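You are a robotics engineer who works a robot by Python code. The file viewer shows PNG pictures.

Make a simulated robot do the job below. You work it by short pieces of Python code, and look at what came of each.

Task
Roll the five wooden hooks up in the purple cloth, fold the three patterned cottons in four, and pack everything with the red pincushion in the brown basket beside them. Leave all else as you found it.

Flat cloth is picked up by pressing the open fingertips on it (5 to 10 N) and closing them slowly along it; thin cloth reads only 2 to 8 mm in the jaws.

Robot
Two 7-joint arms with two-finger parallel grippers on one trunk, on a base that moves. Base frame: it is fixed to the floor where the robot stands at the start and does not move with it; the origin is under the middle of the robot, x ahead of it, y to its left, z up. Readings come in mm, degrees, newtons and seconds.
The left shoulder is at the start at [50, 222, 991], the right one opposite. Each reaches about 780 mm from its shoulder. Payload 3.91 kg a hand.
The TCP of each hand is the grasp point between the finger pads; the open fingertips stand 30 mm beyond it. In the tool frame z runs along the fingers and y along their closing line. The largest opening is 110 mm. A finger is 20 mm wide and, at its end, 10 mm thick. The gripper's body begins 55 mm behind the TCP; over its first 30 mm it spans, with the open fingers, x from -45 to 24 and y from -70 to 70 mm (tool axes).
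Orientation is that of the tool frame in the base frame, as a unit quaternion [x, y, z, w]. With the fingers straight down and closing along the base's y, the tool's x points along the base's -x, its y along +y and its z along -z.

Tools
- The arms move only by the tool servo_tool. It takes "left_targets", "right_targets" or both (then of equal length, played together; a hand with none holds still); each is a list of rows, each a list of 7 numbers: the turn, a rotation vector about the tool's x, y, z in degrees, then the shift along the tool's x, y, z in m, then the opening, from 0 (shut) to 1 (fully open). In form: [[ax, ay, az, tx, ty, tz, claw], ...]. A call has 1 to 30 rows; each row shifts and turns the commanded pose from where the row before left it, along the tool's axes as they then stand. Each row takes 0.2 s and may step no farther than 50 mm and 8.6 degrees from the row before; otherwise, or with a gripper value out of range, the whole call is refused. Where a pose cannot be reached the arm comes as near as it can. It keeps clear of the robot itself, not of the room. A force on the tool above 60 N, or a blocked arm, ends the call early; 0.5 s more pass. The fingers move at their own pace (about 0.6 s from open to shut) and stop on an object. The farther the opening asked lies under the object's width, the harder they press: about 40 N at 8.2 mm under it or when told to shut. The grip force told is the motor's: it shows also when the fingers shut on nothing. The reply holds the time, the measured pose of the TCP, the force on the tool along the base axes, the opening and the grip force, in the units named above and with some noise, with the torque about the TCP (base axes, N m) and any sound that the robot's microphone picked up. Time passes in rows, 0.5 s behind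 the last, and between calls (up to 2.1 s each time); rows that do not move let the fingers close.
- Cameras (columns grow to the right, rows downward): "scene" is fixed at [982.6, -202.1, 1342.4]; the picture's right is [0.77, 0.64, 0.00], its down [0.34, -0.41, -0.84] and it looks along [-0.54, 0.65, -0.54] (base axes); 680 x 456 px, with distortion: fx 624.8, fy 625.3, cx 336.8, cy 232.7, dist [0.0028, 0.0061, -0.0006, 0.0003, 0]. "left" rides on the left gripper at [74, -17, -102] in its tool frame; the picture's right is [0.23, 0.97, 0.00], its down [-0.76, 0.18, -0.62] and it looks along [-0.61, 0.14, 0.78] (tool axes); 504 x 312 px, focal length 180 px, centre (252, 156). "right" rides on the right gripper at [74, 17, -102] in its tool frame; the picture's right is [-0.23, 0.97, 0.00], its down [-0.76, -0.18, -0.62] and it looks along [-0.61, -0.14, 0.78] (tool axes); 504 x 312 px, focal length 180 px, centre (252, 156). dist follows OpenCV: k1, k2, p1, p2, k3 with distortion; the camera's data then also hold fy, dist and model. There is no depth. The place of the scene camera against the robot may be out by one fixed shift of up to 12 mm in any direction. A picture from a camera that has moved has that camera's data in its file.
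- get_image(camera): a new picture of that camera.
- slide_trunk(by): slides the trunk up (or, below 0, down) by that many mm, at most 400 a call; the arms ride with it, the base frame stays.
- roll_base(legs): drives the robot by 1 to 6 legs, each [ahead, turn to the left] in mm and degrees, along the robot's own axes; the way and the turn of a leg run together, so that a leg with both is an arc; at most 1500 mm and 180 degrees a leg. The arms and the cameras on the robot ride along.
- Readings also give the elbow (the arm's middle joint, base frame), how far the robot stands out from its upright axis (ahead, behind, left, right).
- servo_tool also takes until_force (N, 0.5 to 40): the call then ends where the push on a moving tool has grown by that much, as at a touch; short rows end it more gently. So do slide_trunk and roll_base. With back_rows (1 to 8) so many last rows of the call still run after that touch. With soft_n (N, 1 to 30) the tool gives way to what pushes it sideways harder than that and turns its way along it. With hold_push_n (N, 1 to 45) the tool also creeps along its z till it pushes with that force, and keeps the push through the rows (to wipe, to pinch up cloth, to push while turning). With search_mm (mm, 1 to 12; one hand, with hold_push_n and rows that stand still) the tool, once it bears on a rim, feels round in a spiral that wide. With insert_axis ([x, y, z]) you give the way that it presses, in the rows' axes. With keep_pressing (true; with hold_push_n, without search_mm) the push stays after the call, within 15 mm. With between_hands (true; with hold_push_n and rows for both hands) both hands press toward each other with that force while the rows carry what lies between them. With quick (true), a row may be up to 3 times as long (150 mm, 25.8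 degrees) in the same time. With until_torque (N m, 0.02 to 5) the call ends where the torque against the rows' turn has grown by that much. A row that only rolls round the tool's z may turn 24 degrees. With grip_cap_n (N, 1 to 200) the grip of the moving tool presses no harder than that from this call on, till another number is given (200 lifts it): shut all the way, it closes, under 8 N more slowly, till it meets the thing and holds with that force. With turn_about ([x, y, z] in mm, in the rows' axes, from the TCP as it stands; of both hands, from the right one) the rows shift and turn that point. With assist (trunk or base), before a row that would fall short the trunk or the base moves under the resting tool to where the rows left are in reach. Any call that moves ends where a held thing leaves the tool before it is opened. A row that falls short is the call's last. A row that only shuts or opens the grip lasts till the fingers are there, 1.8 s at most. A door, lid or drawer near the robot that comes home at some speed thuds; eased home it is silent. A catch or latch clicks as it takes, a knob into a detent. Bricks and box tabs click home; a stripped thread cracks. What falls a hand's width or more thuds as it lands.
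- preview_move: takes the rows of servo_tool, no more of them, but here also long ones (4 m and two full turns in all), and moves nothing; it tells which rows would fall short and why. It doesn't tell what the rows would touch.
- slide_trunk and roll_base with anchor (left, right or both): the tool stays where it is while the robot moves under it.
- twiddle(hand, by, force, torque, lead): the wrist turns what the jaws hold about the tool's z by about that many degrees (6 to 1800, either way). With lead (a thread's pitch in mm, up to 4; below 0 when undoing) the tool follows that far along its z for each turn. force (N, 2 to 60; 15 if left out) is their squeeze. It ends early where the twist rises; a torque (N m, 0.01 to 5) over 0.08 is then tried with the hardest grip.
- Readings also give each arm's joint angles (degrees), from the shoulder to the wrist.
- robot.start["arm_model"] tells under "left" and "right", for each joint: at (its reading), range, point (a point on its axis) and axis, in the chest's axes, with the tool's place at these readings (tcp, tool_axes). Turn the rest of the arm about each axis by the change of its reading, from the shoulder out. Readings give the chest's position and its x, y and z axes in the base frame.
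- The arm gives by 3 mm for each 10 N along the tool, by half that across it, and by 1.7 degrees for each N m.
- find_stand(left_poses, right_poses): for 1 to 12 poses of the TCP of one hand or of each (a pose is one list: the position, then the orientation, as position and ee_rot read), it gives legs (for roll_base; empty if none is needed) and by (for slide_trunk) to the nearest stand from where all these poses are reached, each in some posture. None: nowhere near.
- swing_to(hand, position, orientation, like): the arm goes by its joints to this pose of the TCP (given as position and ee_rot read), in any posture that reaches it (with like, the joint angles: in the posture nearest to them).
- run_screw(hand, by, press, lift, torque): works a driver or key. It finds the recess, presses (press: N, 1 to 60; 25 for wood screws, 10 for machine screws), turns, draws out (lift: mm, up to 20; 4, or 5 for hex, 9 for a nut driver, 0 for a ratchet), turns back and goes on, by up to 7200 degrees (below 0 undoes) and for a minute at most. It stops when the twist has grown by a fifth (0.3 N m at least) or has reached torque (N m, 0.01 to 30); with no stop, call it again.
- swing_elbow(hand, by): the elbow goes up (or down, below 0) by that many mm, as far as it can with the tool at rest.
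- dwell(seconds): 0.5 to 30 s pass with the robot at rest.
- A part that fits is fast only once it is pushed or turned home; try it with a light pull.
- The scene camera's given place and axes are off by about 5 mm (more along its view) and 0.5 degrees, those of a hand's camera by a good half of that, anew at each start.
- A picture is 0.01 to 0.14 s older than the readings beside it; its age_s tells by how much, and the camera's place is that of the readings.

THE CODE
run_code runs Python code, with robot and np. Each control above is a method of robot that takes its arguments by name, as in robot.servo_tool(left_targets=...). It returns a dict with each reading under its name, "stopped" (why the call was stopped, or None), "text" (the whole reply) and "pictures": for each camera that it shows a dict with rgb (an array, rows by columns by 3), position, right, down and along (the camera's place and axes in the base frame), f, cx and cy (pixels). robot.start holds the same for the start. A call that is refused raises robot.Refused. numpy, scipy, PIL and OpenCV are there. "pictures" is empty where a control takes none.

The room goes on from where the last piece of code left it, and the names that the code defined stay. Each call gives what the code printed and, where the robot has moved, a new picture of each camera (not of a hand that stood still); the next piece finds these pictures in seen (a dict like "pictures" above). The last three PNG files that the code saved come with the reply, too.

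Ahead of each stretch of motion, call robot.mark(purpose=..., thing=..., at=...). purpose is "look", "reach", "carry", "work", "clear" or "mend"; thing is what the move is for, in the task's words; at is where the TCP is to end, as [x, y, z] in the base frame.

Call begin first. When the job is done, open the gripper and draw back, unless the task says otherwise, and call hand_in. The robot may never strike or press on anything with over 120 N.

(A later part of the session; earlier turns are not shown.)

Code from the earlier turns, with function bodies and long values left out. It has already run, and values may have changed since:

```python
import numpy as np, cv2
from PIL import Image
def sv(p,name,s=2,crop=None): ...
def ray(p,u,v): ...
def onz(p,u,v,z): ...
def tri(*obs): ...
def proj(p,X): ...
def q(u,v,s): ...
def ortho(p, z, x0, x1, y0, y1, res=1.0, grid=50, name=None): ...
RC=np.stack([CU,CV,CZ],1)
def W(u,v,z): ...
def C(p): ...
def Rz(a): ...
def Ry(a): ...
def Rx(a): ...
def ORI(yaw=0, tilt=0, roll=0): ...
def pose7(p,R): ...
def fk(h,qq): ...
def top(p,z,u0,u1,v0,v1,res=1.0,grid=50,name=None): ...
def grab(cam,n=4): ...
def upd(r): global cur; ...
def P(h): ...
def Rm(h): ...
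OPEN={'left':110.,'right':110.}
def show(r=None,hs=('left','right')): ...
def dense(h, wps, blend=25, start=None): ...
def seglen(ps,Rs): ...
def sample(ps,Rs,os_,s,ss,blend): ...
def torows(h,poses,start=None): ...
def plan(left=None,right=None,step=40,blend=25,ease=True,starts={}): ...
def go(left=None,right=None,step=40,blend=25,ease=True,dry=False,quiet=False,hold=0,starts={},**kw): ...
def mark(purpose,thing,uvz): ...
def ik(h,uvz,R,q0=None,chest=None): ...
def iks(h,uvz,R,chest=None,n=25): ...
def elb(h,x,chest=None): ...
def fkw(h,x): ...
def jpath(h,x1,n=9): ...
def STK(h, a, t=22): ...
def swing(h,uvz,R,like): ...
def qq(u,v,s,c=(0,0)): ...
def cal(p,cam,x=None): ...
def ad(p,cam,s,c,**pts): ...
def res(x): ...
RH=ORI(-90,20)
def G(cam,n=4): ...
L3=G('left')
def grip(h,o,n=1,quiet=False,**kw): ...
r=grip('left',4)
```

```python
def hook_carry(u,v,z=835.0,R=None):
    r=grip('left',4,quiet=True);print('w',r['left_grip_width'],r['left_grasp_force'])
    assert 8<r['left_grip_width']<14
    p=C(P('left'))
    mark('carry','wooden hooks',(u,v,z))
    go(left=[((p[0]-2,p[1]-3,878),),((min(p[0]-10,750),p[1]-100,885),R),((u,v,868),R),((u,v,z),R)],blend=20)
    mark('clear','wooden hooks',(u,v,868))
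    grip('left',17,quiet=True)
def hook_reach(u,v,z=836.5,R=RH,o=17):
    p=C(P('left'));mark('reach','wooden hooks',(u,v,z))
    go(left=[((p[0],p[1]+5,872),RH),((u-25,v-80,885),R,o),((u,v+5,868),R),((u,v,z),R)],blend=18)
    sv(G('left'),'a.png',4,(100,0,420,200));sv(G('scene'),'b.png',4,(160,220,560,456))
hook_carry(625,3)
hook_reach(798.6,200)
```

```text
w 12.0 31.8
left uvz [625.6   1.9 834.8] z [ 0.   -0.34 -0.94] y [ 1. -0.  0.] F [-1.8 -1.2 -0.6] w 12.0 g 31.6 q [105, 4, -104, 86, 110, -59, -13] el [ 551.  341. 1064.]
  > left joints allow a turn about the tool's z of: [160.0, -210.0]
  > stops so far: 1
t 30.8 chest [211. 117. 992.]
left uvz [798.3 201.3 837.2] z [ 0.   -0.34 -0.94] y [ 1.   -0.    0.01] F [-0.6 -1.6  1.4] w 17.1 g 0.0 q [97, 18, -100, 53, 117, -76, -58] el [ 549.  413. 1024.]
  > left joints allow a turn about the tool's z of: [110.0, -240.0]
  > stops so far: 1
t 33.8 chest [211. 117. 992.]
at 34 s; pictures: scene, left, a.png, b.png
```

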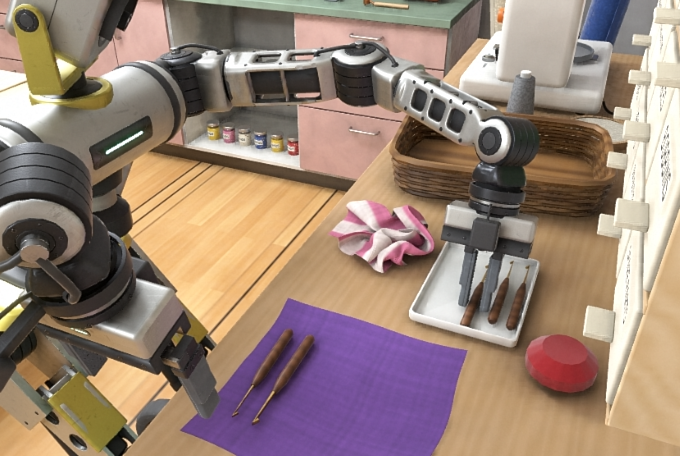

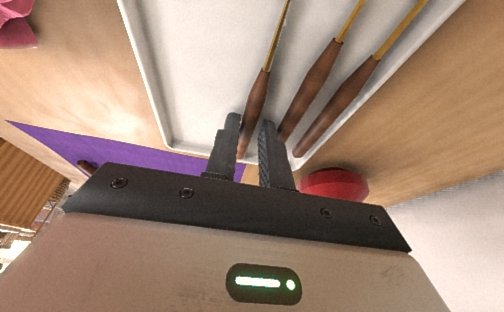

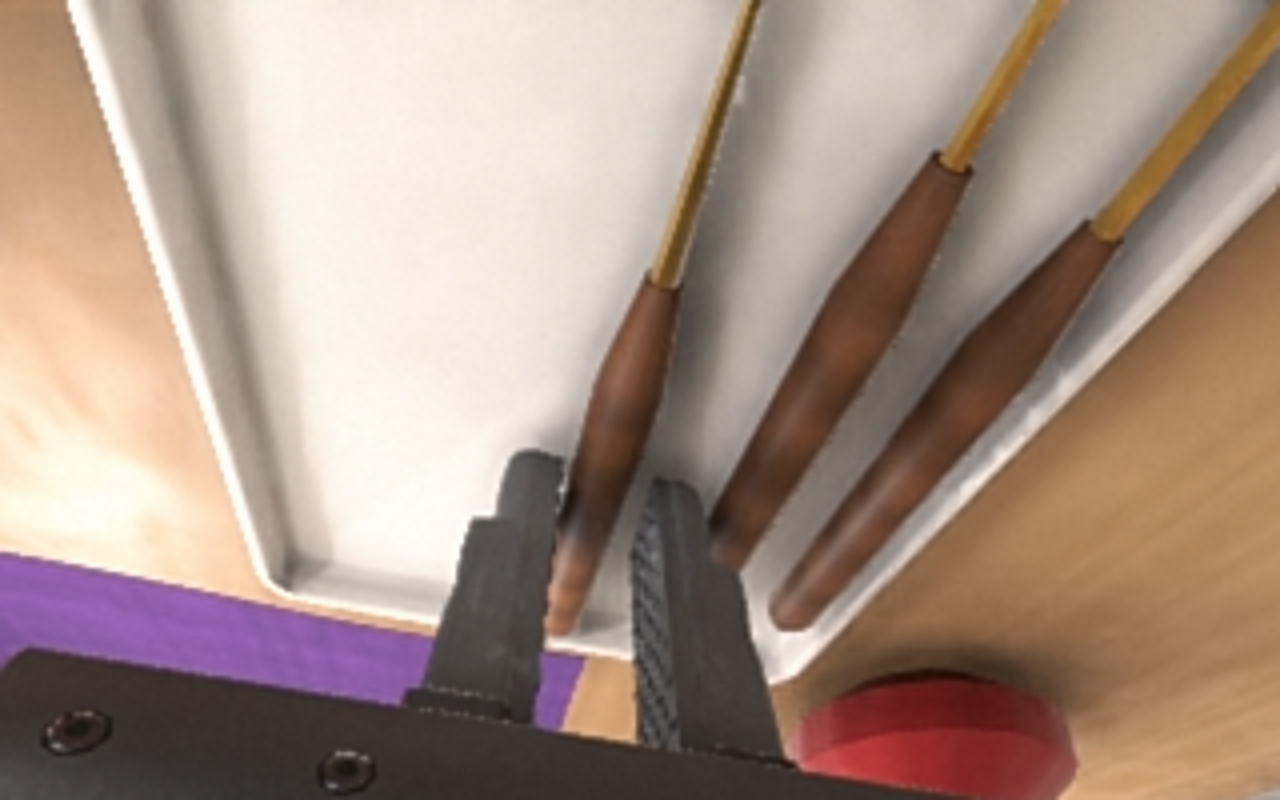

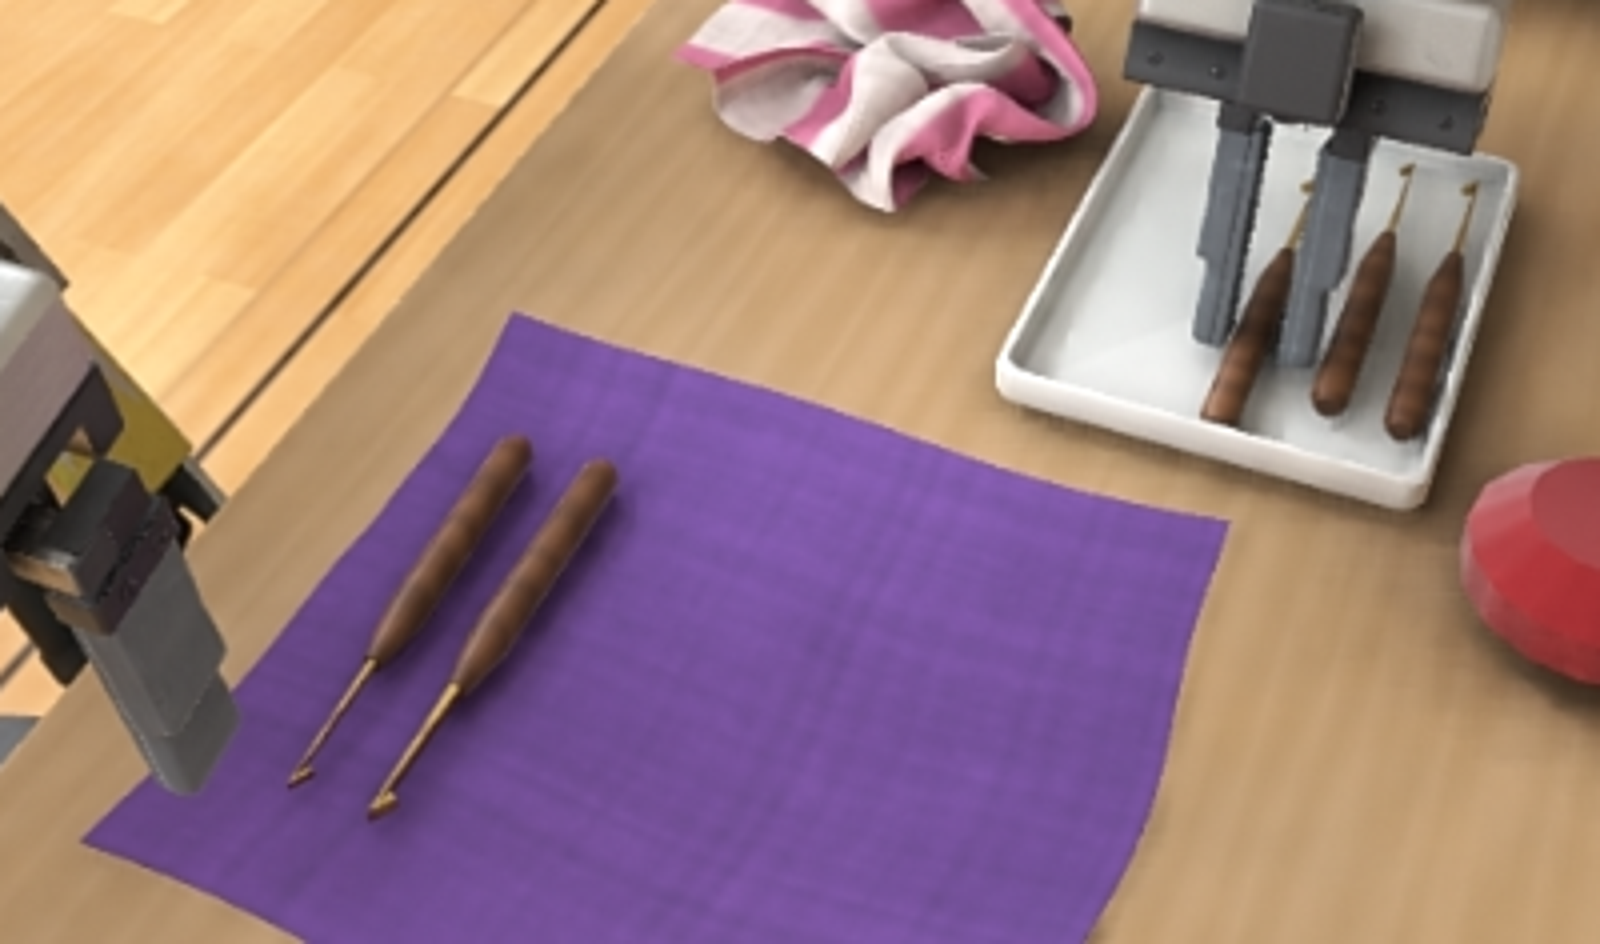

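```python
hook_carry(648.5,-12)
p=C(P('left'));mark('reach','wooden hooks',(823.7,222,837))
go(left=[((p[0],p[1]+5,872),RH),((790,150,885),RH,17),((823.7,224,868),),((823.7,222,856),)],blend=15)
L4=G('left');sv(L4,'a.png',4,(100,0,420,200));top(L4,811.5,780,880,140,300,0.15,10,'b.png');
```

```text
w 12.0 31.0
left uvz [649.2 -13.4 834.8] z [ 0.   -0.34 -0.94] y [ 1. -0.  0.] F [-0.6 -1.8  0.9] w 12.0 g 31.6 q [103, 0, -103, 77, 112, -61, -18] el [ 552.  320. 1056.]
  > left joints allow a turn about the tool's z of: [150.0, -210.0]
  > stops so far: 1
t 36.8 chest [211. 117. 992.]
left uvz [823.6 222.7 856.1] z [ 0.   -0.34 -0.94] y [ 1.   -0.    0.01] F [-0.3 -2.4  0. ] w 17.1 g 0.0 q [97, 14, -98, 39, 117, -83, -66] el [ 554.  390. 1025.]
  > left joints allow a turn about the tool's z of: [100.0, -250.0]
  > stops so far: 1
t 39.8 chest [211. 117. 992.]
at 40 s; pictures: scene, left, a.png, b.png
```

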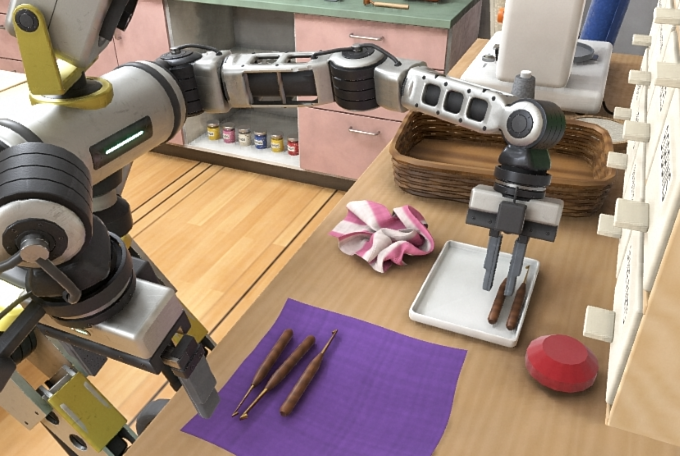

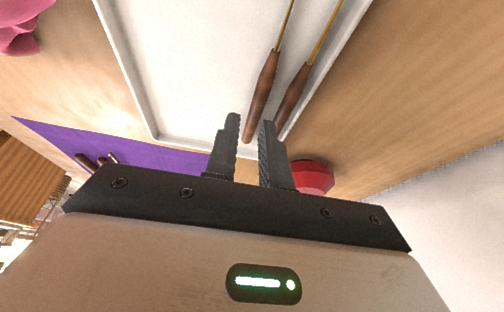

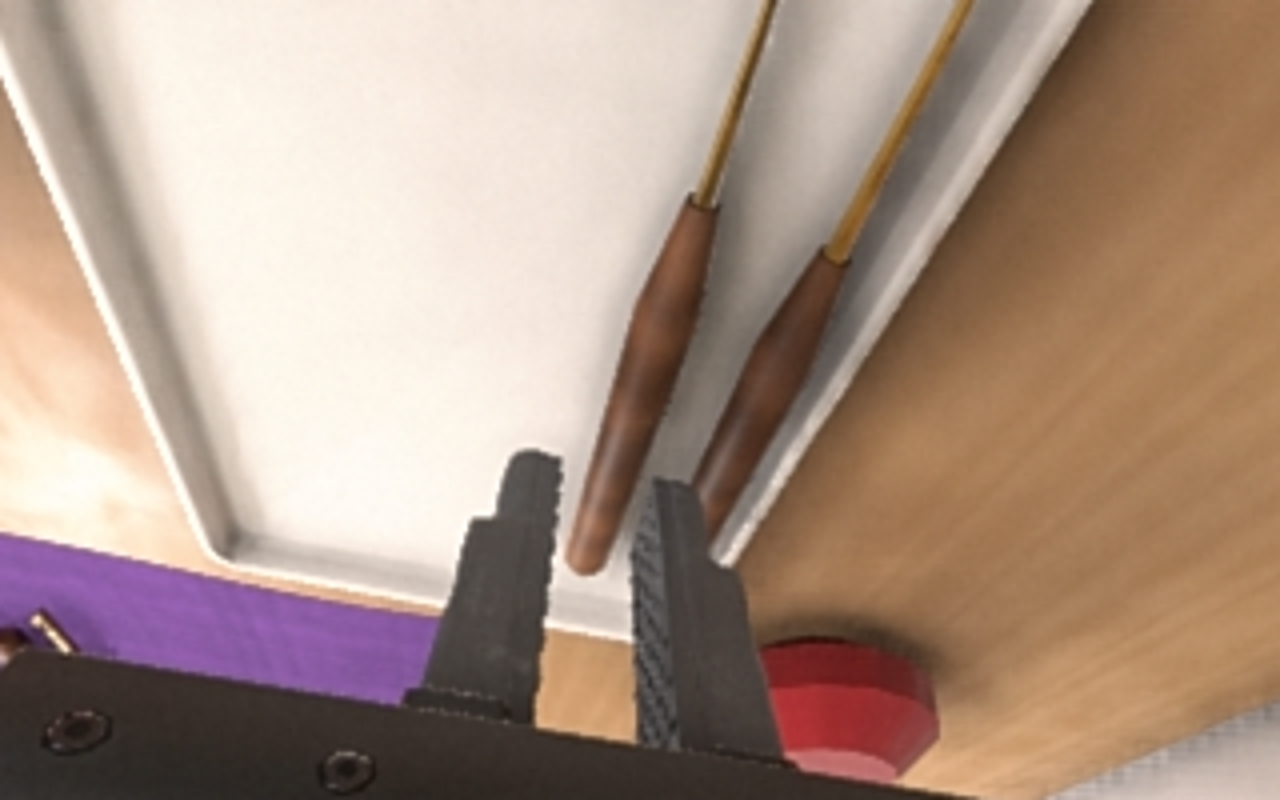

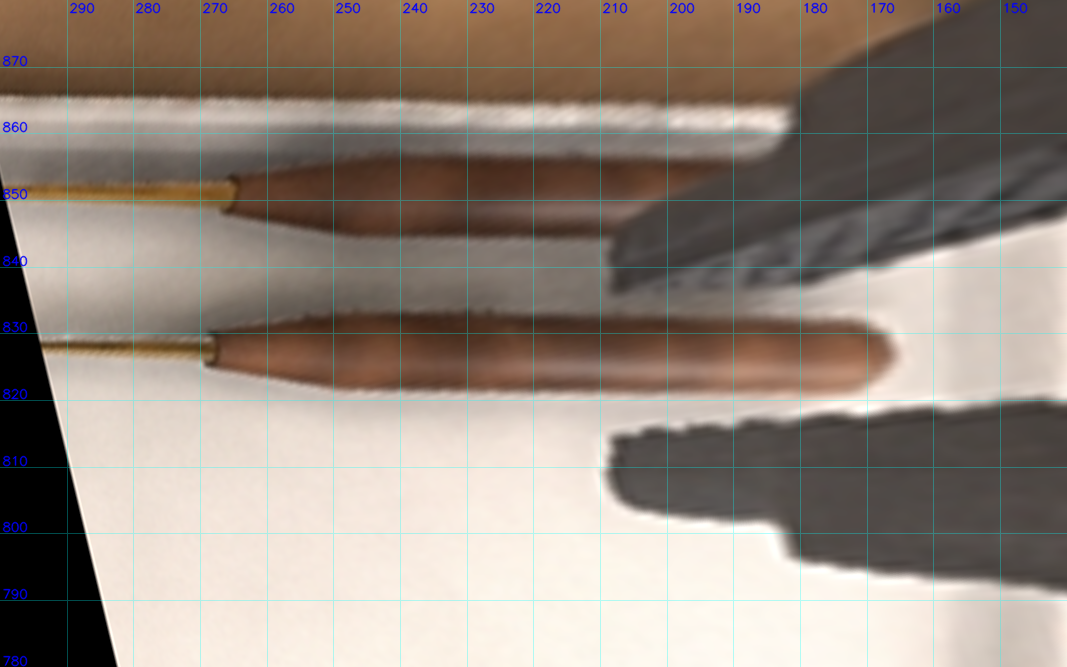

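```python
mark('reach','wooden hooks',(825.2,222,837))
r=go(left=[((825.2,222,850),RH),((825.2,222,836.5),)],step=5,blend=3,ease=False,until_force=7)
assert not r['stopped']
hook_carry(674,-14)
def STK(h,a,t=22): return RC@Ry(a)@RC.T@ORI(-90 if h=='left' else 90,t)
R5=STK('left',-12,20)
def tcp_for(pt,tool,R): return np.array(pt,float)-RC.T@R@np.array(tool,float)
tp=tcp_for((855.8,218,826),(10,12,30),R5);print(tp,ik('left',tp,R5))
p=C(P('left'));mark('reach','wooden hooks',tp)
go(left=[((p[0],p[1]+5,872),RH),((800,150,888),R5,24),(tp+[0,0,10],),(tp,)],blend=15)
L5=G('left');sv(L5,'a.png',4,(100,0,420,200));top(L5,811.5,780,880,140,300,0.15,10,'b.png');
```

```text
left uvz [824.8 221.3 837.4] z [-0.   -0.34 -0.94] y [ 1.    0.01 -0.01] F [-1.4 -0.9 -1.1] w 17.1 g 0.1 q [95, 13, -98, 38, 117, -82, -66] el [ 556.  387. 1015.]
  > left joints allow a turn about the tool's z of: [100.0, -250.0]
  > stops so far: 1
t 41.0 chest [211. 117. 992.]
w 12.0 31.3
left uvz [673.6 -14.2 834.6] z [-0.   -0.34 -0.94] y [ 1.    0.01 -0.01] F [ 0.3 -2.4  1.7] w 12.0 g 31.5 q [102, -2, -103, 69, 114, -64, -23] el [ 553.  310. 1048.]
  > left joints allow a turn about the tool's z of: [150.0, -210.0]
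  > stops so far: 1
t 43.9 chest [211. 117. 992.]
[837.48993648 218.86367809 854.42526401] (array([  99.,   20., -101.,   53.,  113.,  -68.,  -62.]), 0.0)
left uvz [837.9 219.4 855.2] z [ 0.2  -0.35 -0.92] y [ 0.98 -0.    0.21] F [ 0.3 -2.   1.2] w 24.6 g 0.1 q [99, 20, -101, 53, 113, -68, -63] el [ 546.  421. 1032.]
  > left joints allow a turn about the tool's z of: [110.0, -250.0]
  > stops so far: 1
t 46.9 chest [211. 117. 992.]
at 47 s; pictures: scene, left, a.png, b.png
```

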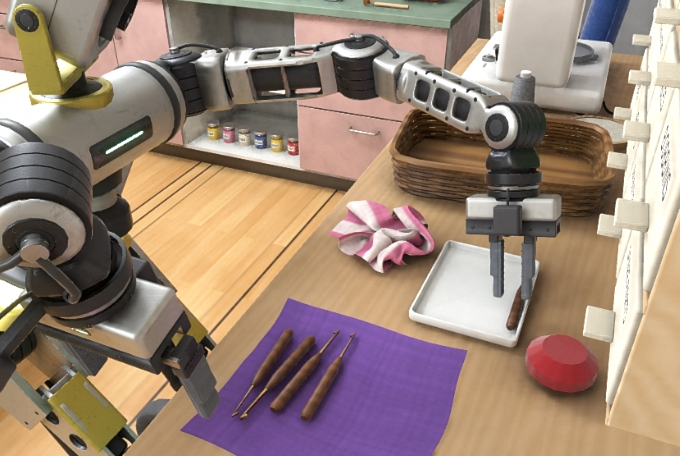

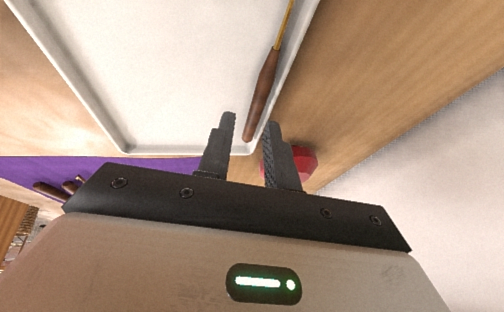

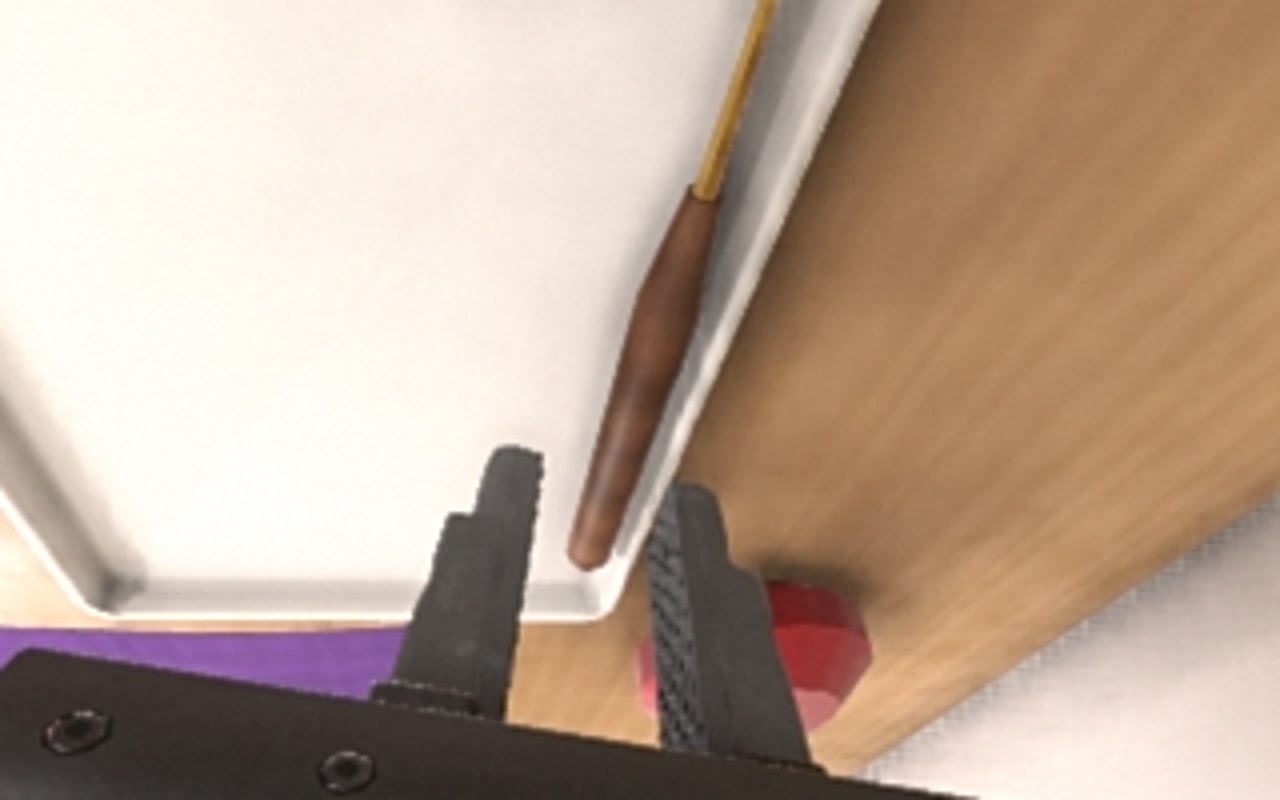

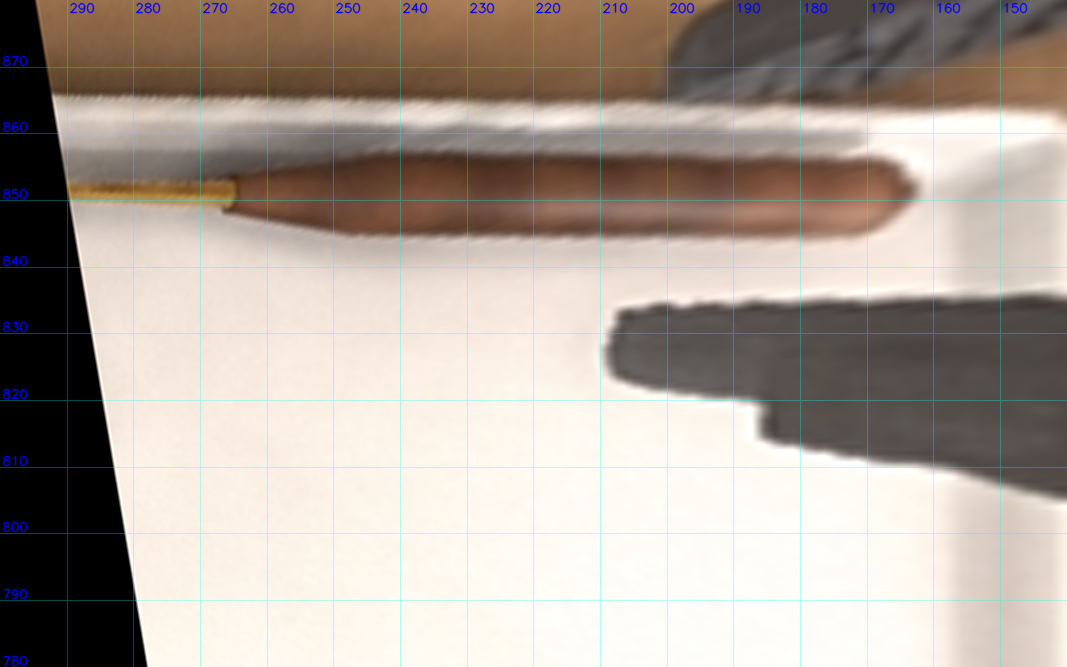

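```python
mark('work','wooden hooks',tcp_for((835,218,814),(10,12,30),R5))
r=go(left=[(tcp_for((855.6,218,813.8),(10,12.3,30),R5),R5)],step=3,ease=False,until_force=5)
p=C(P('left'));print('edge',p+RC.T@Rm('left')@[10,12.3,30])
r=go(left=[(p+[-20,0,-0.3],R5)],step=5,ease=False)
L5=G('left');sv(L5,'a.png',4,(100,0,420,200));top(L5,811.5,780,880,140,300,0.15,10,'b.png');
```

```text
left uvz [837.1 218.6 842.6] z [ 0.19 -0.34 -0.92] y [ 0.98 -0.    0.21] F [ 0.2 -0.6  2.9] w 24.6 g 0.0 q [98, 20, -101, 53, 112, -67, -62] el [ 546.  421. 1027.]
  > left joints allow a turn about the tool's z of: [110.0, -250.0]
  > stops so far: 1
t 48.3 chest [211. 117. 992.]
edge [855.73584011 217.79156899 814.24632332]
left uvz [816.8 218.1 841.6] z [ 0.2  -0.34 -0.92] y [0.98 0.01 0.21] F [ 0.2 -0.9  0.3] w 24.6 g 0.0 q [99, 24, -102, 63, 110, -65, -57] el [ 539.  442. 1031.]
  > left joints allow a turn about the tool's z of: [110.0, -250.0]
  > stops so far: 1
t 49.7 chest [211. 117. 992.]
at 50 s; pictures: scene, left, a.png, b.png
```

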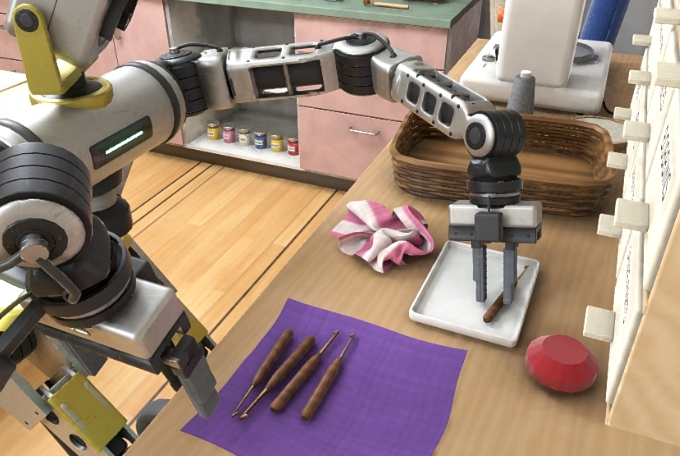

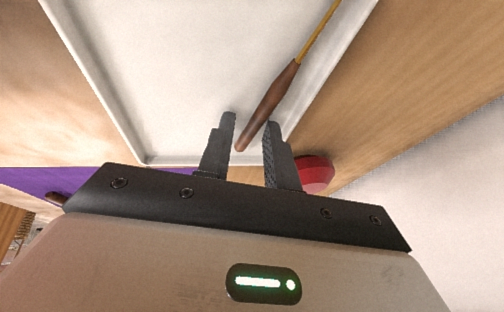

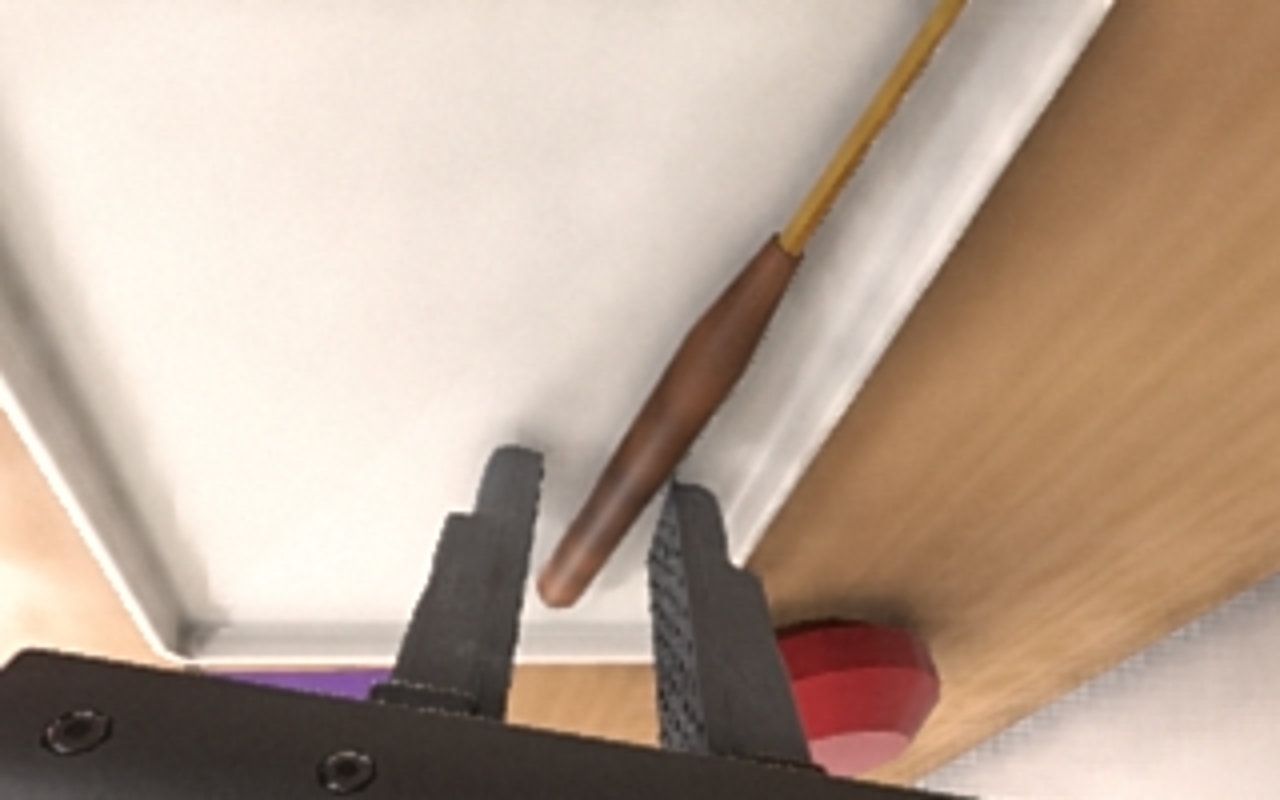

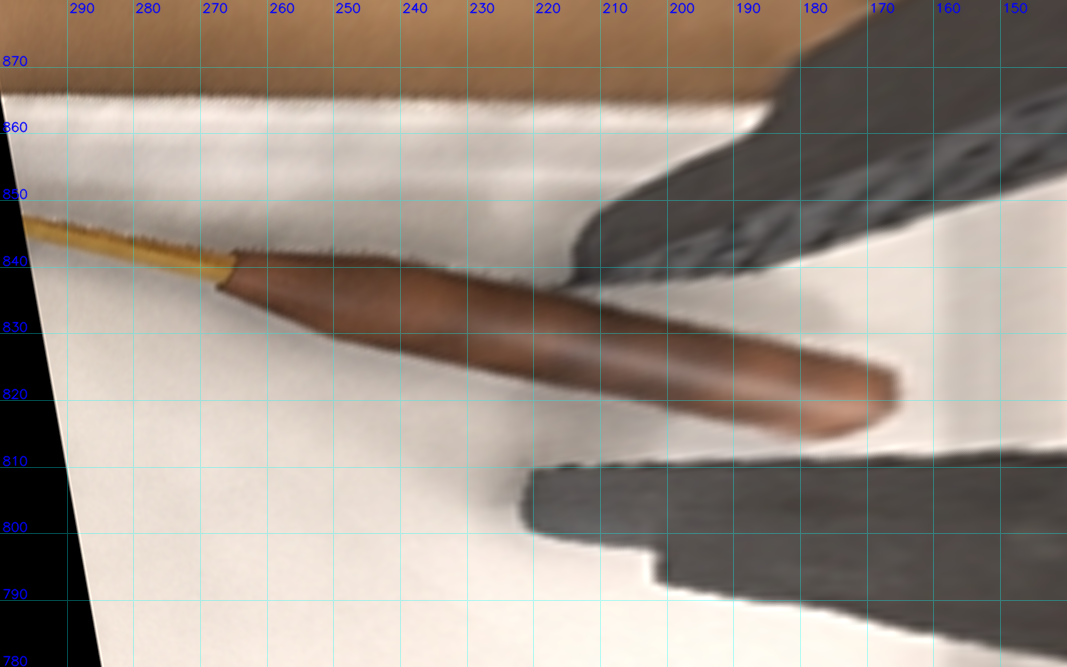

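```python
mark('reach','wooden hooks',(826,221,837))
r=go(left=[((826,221,836.8),RH)],step=20)
hook_carry(698,-13)
mark('clear','wooden hooks',(690,10,885))
go(left=[((698,-8,868),RH),((650,40,885),RH,30)],blend=12)
L6=G('left');S6=G('scene');R6=G('right');sv(S6,'a.png',4,(160,260,500,456))
Image.fromarray(np.hstack([top(x,807,520,840,-160,150,0.45,20) for x in (S6,R6)])).save('b.png')
```

```text
left uvz [825.8 220.6 836.7] z [-0.   -0.34 -0.94] y [ 1. -0. -0.] F [-0.6 -2.3  1. ] w 24.6 g 0.1 q [95, 13, -99, 38, 118, -81, -68] el [ 555.  386. 1015.]
  > left joints allow a turn about the tool's z of: [100.0, -250.0]
  > stops so far: 1
t 51.0 chest [211. 116. 992.]
w 11.8 33.6
left uvz [699.4 -13.3 834.7] z [-0.01 -0.35 -0.94] y [ 1. -0. -0.] F [-1.1 -1.9  2.3] w 11.8 g 33.5 q [100, -4, -103, 61, 116, -66, -30] el [ 553.  300. 1041.]
  > left joints allow a turn about the tool's z of: [140.0, -220.0]
  > stops so far: 1
t 54.0 chest [211. 117. 993.]
left uvz [649.4  40.5 885. ] z [ 0.01 -0.35 -0.94] y [ 1.   -0.    0.01] F [-0.8 -0.6 -0.9] w 30.0 g 0.0 q [109, 11, -102, 86, 116, -65, -20] el [ 542.  374. 1086.]
  > left joints allow a turn about the tool's z of: [150.0, -210.0]
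  > stops so far: 1
t 55.8 chest [211. 117. 992.]
at 56 s; pictures: scene, left, a.png, b.png
```

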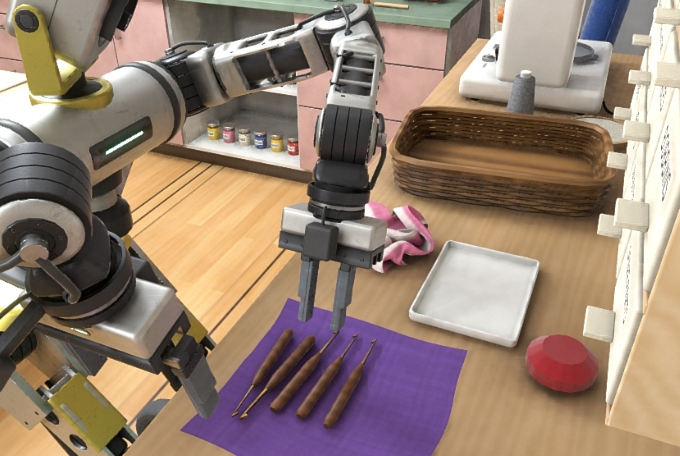

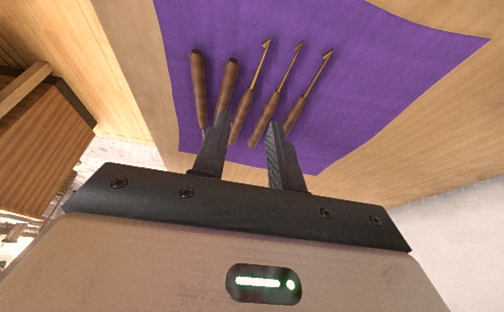

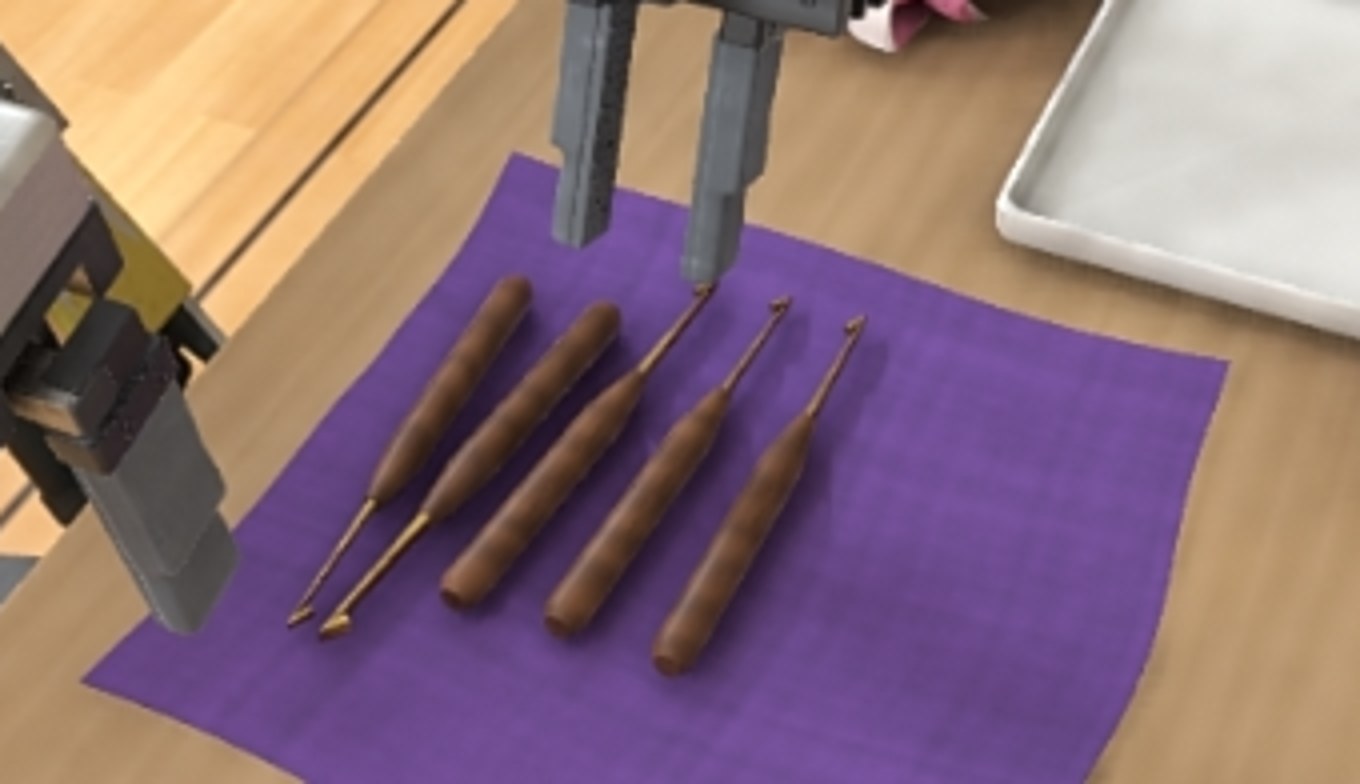

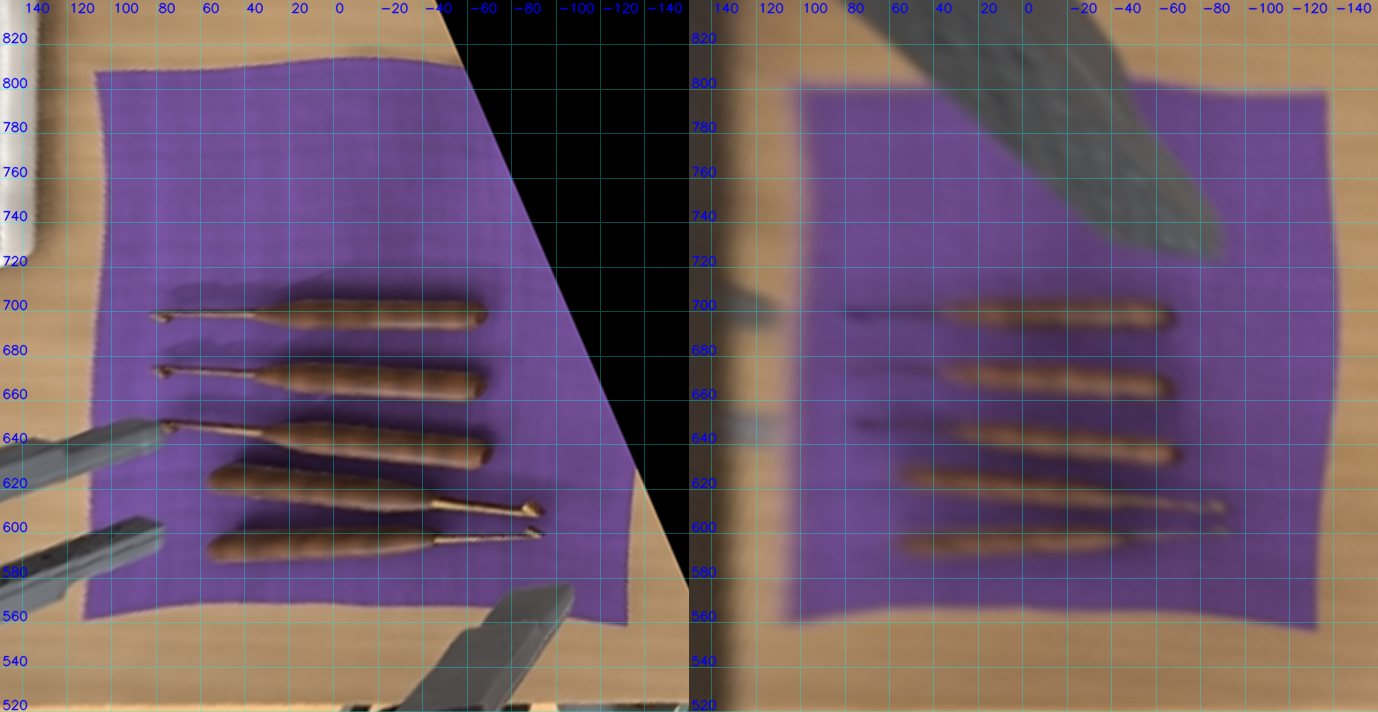

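```python
def purple(im):
    im=im.astype(int);return (im[...,2]>im[...,1]+25)&(im[...,0]>im[...,1]+5)&(im[...,2]>im[...,0])
for pic in (S6,R6,L6):
    m=purple(top(pic,800.5,520,840,-160,150,0.5,0))
    print([ (v,840-0.5*np.nonzero(m[:,int((150-v)*2)])[0].max()) for v in (100,90,80,0,-100,-110) if m[:,int((150-v)*2)].any()])
RL0=ORI(-90,0);RR0=ORI(90,0)
mark('reach','purple cloth',(576,90,831))
go(left=[((590,85,875),RL0,21),((577,90,850),),((577,90,834),)],right=[((578,-125,890),RR0,21),((573.5,-108,850),),((573.5,-108,834),)],blend=12)
r=upd(robot.servo_tool(left_targets=[[0,0,0,0,0,0,21/110]]*5,right_targets=[[0,0,0,0,0,0,21/110]]*5,hold_push_n=7));show()
Image.fromarray(np.vstack([cv2.resize(G(c)['rgb'][20:200,100:420],None,fx=3.5,fy=3.5,interpolation=cv2.INTER_CUBIC) for c in ('left','right')])).save('a.png')
```

```text
[(100, np.float64(561.0)), (90, np.float64(562.5)), (80, np.float64(564.0)), (0, np.float64(565.0)), (-100, np.float64(574.0)), (-110, np.float64(558.0))]
[(100, np.float64(564.0)), (90, np.float64(565.5)), (80, np.float64(567.0)), (0, np.float64(567.5)), (-100, np.float64(561.5)), (-110, np.float64(560.0))]
[(100, np.float64(659.0)), (90, np.float64(617.0)), (80, np.float64(575.5)), (0, np.float64(567.0)), (-100, np.float64(562.0)), (-110, np.float64(560.5))]
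left uvz [576.6  89.1 833.7] z [-0.    0.01 -1.  ] y [ 1.  0. -0.] F [-0.1 -0.3  0.3] w 19.9 g 0.0 q [115, 8, -110, 101, 113, -71, -5] el [ 535.  359. 1111.]
right uvz [ 572.8 -108.   833.7] z [ 0. -0. -1.] y [-1.  0. -0.] F [-0.6 -1.7  1.4] w 20.7 g 0.1 q [114, 58, -111, 123, 100, -83, -28] el [ 419. -350. 1055.]
  > left joints allow a turn about the tool's z of: [170.0, -210.0]
  > right joints allow a turn about the tool's z of: [200.0, -140.0]
  > stops so far: 1
t 57.5 chest [211. 117. 992.]
left uvz [577.6  89.4 831.7] z [ 0.  0. -1.] y [1. 0. 0.] F [-0.3  0.5  6.5] w 19.9 g 0.1 q [114, 8, -110, 101, 112, -71, -5] el [ 535.  360. 1109.]
right uvz [ 572.9 -107.8  831.1] z [ 0. -0. -1.] y [-1.  0. -0.] F [-1.1 -1.6  6.5] w 20.7 g 0.4 q [114, 58, -111, 123, 100, -83, -28] el [ 419. -350. 1054.]
  > left joints allow a turn about the tool's z of: [170.0, -210.0]
  > right joints allow a turn about the tool's z of: [200.0, -140.0]
  > stops so far: 1
t 58.7 chest [210. 117. 992.]
at 59 s; pictures: scene, right, left, a.png
```

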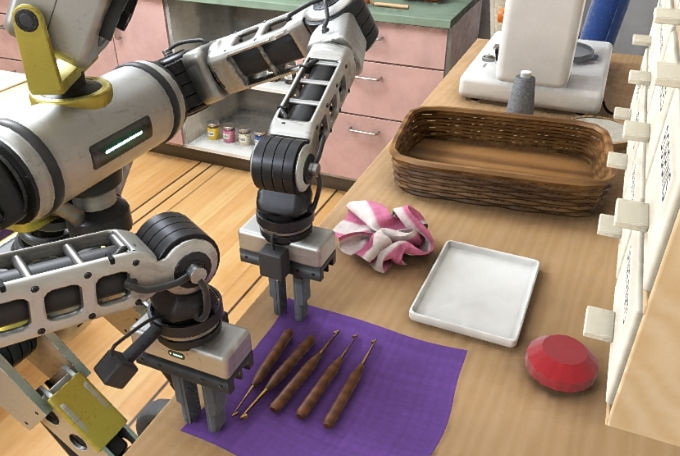

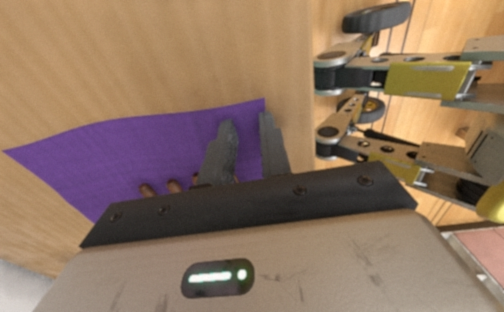

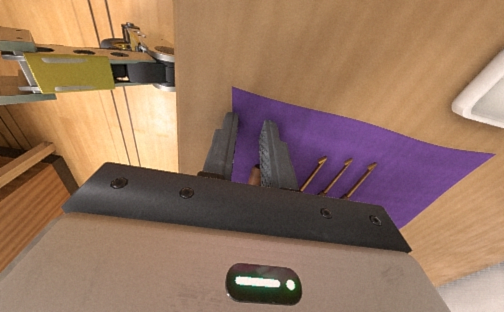

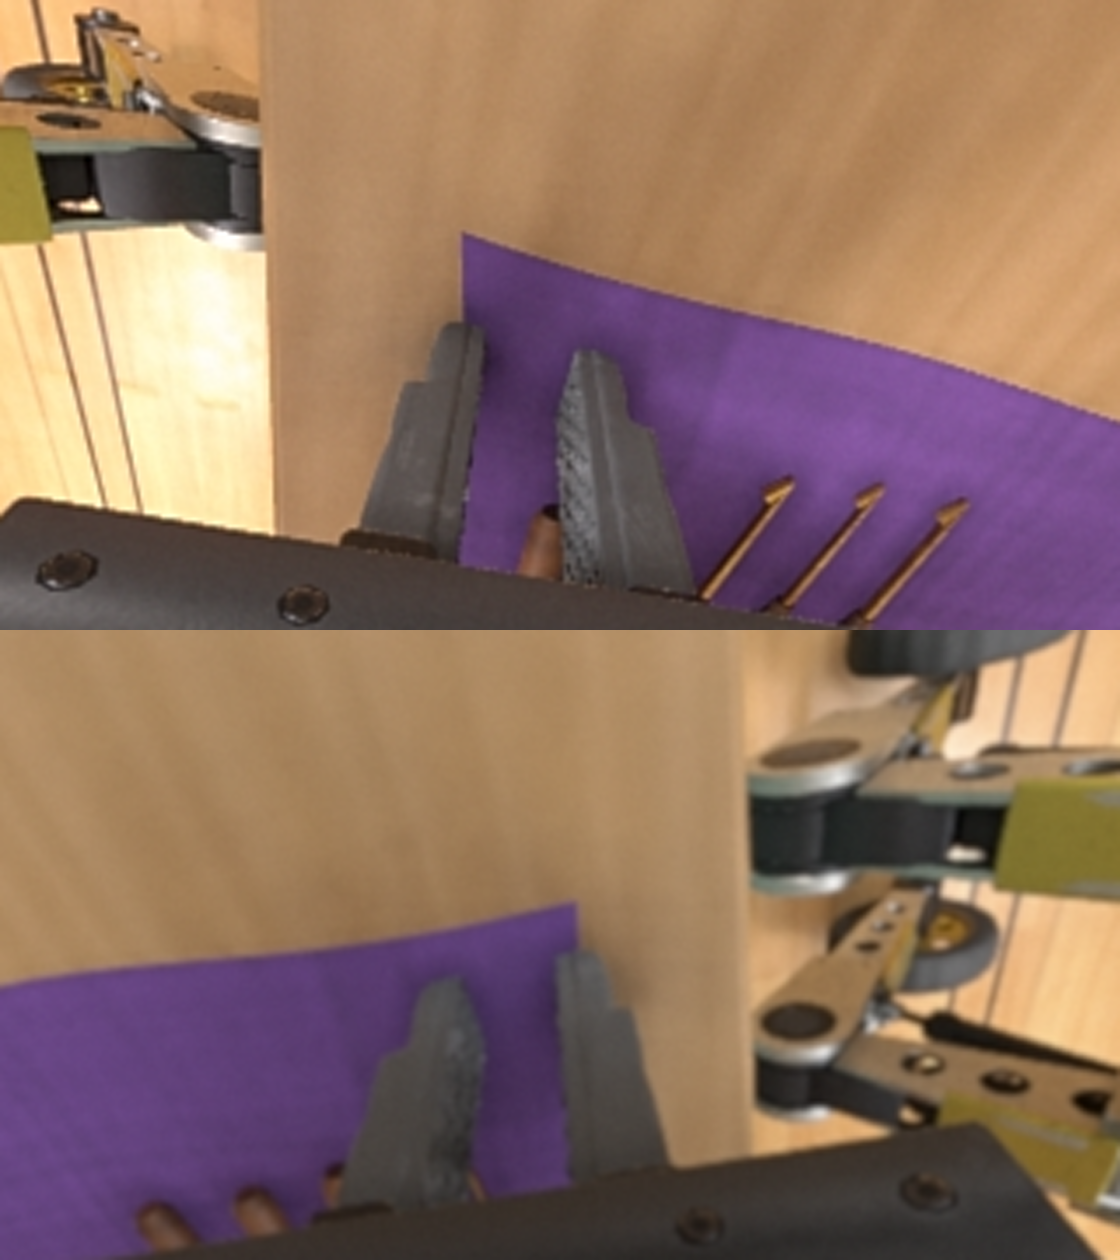

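```python
def views(name='a.png',cams=('left','right'),s=3.5):
    Image.fromarray(np.vstack([cv2.resize(G(c)['rgb'][20:200,100:420],None,fx=s,fy=s,interpolation=cv2.INTER_CUBIC) for c in cams])).save(name)
mark('work','purple cloth',(576,90,831))
rows=[[0,0,0,0,0,0,o/110] for o in (16,12,8,4,0,0)]
r=upd(robot.servo_tool(left_targets=rows,right_targets=rows,hold_push_n=7));show();OPEN.update(left=0,right=0)
views();sv(G('scene'),'b.png',4,(160,260,500,456))
```

```text
left uvz [576.9  89.2 831.7] z [ 0. -0. -1.] y [1. 0. 0.] F [-0.5  0.8  6.8] w 0.0 g 31.6 q [114, 8, -110, 101, 112, -71, -4] el [ 535.  360. 1109.]
right uvz [ 573.4 -107.3  831.1] z [ 0. -0. -1.] y [-1.  0. -0.] F [-1.5 -2.1  6.8] w 0.0 g 31.0 q [113, 58, -111, 123, 100, -83, -28] el [ 420. -350. 1054.]
  > left joints allow a turn about the tool's z of: [170.0, -210.0]
  > right joints allow a turn about the tool's z of: [200.0, -140.0]
  > stops so far: 1
t 61.5 chest [210. 117. 992.]
at 62 s; pictures: scene, right, left, a.png, b.png
```

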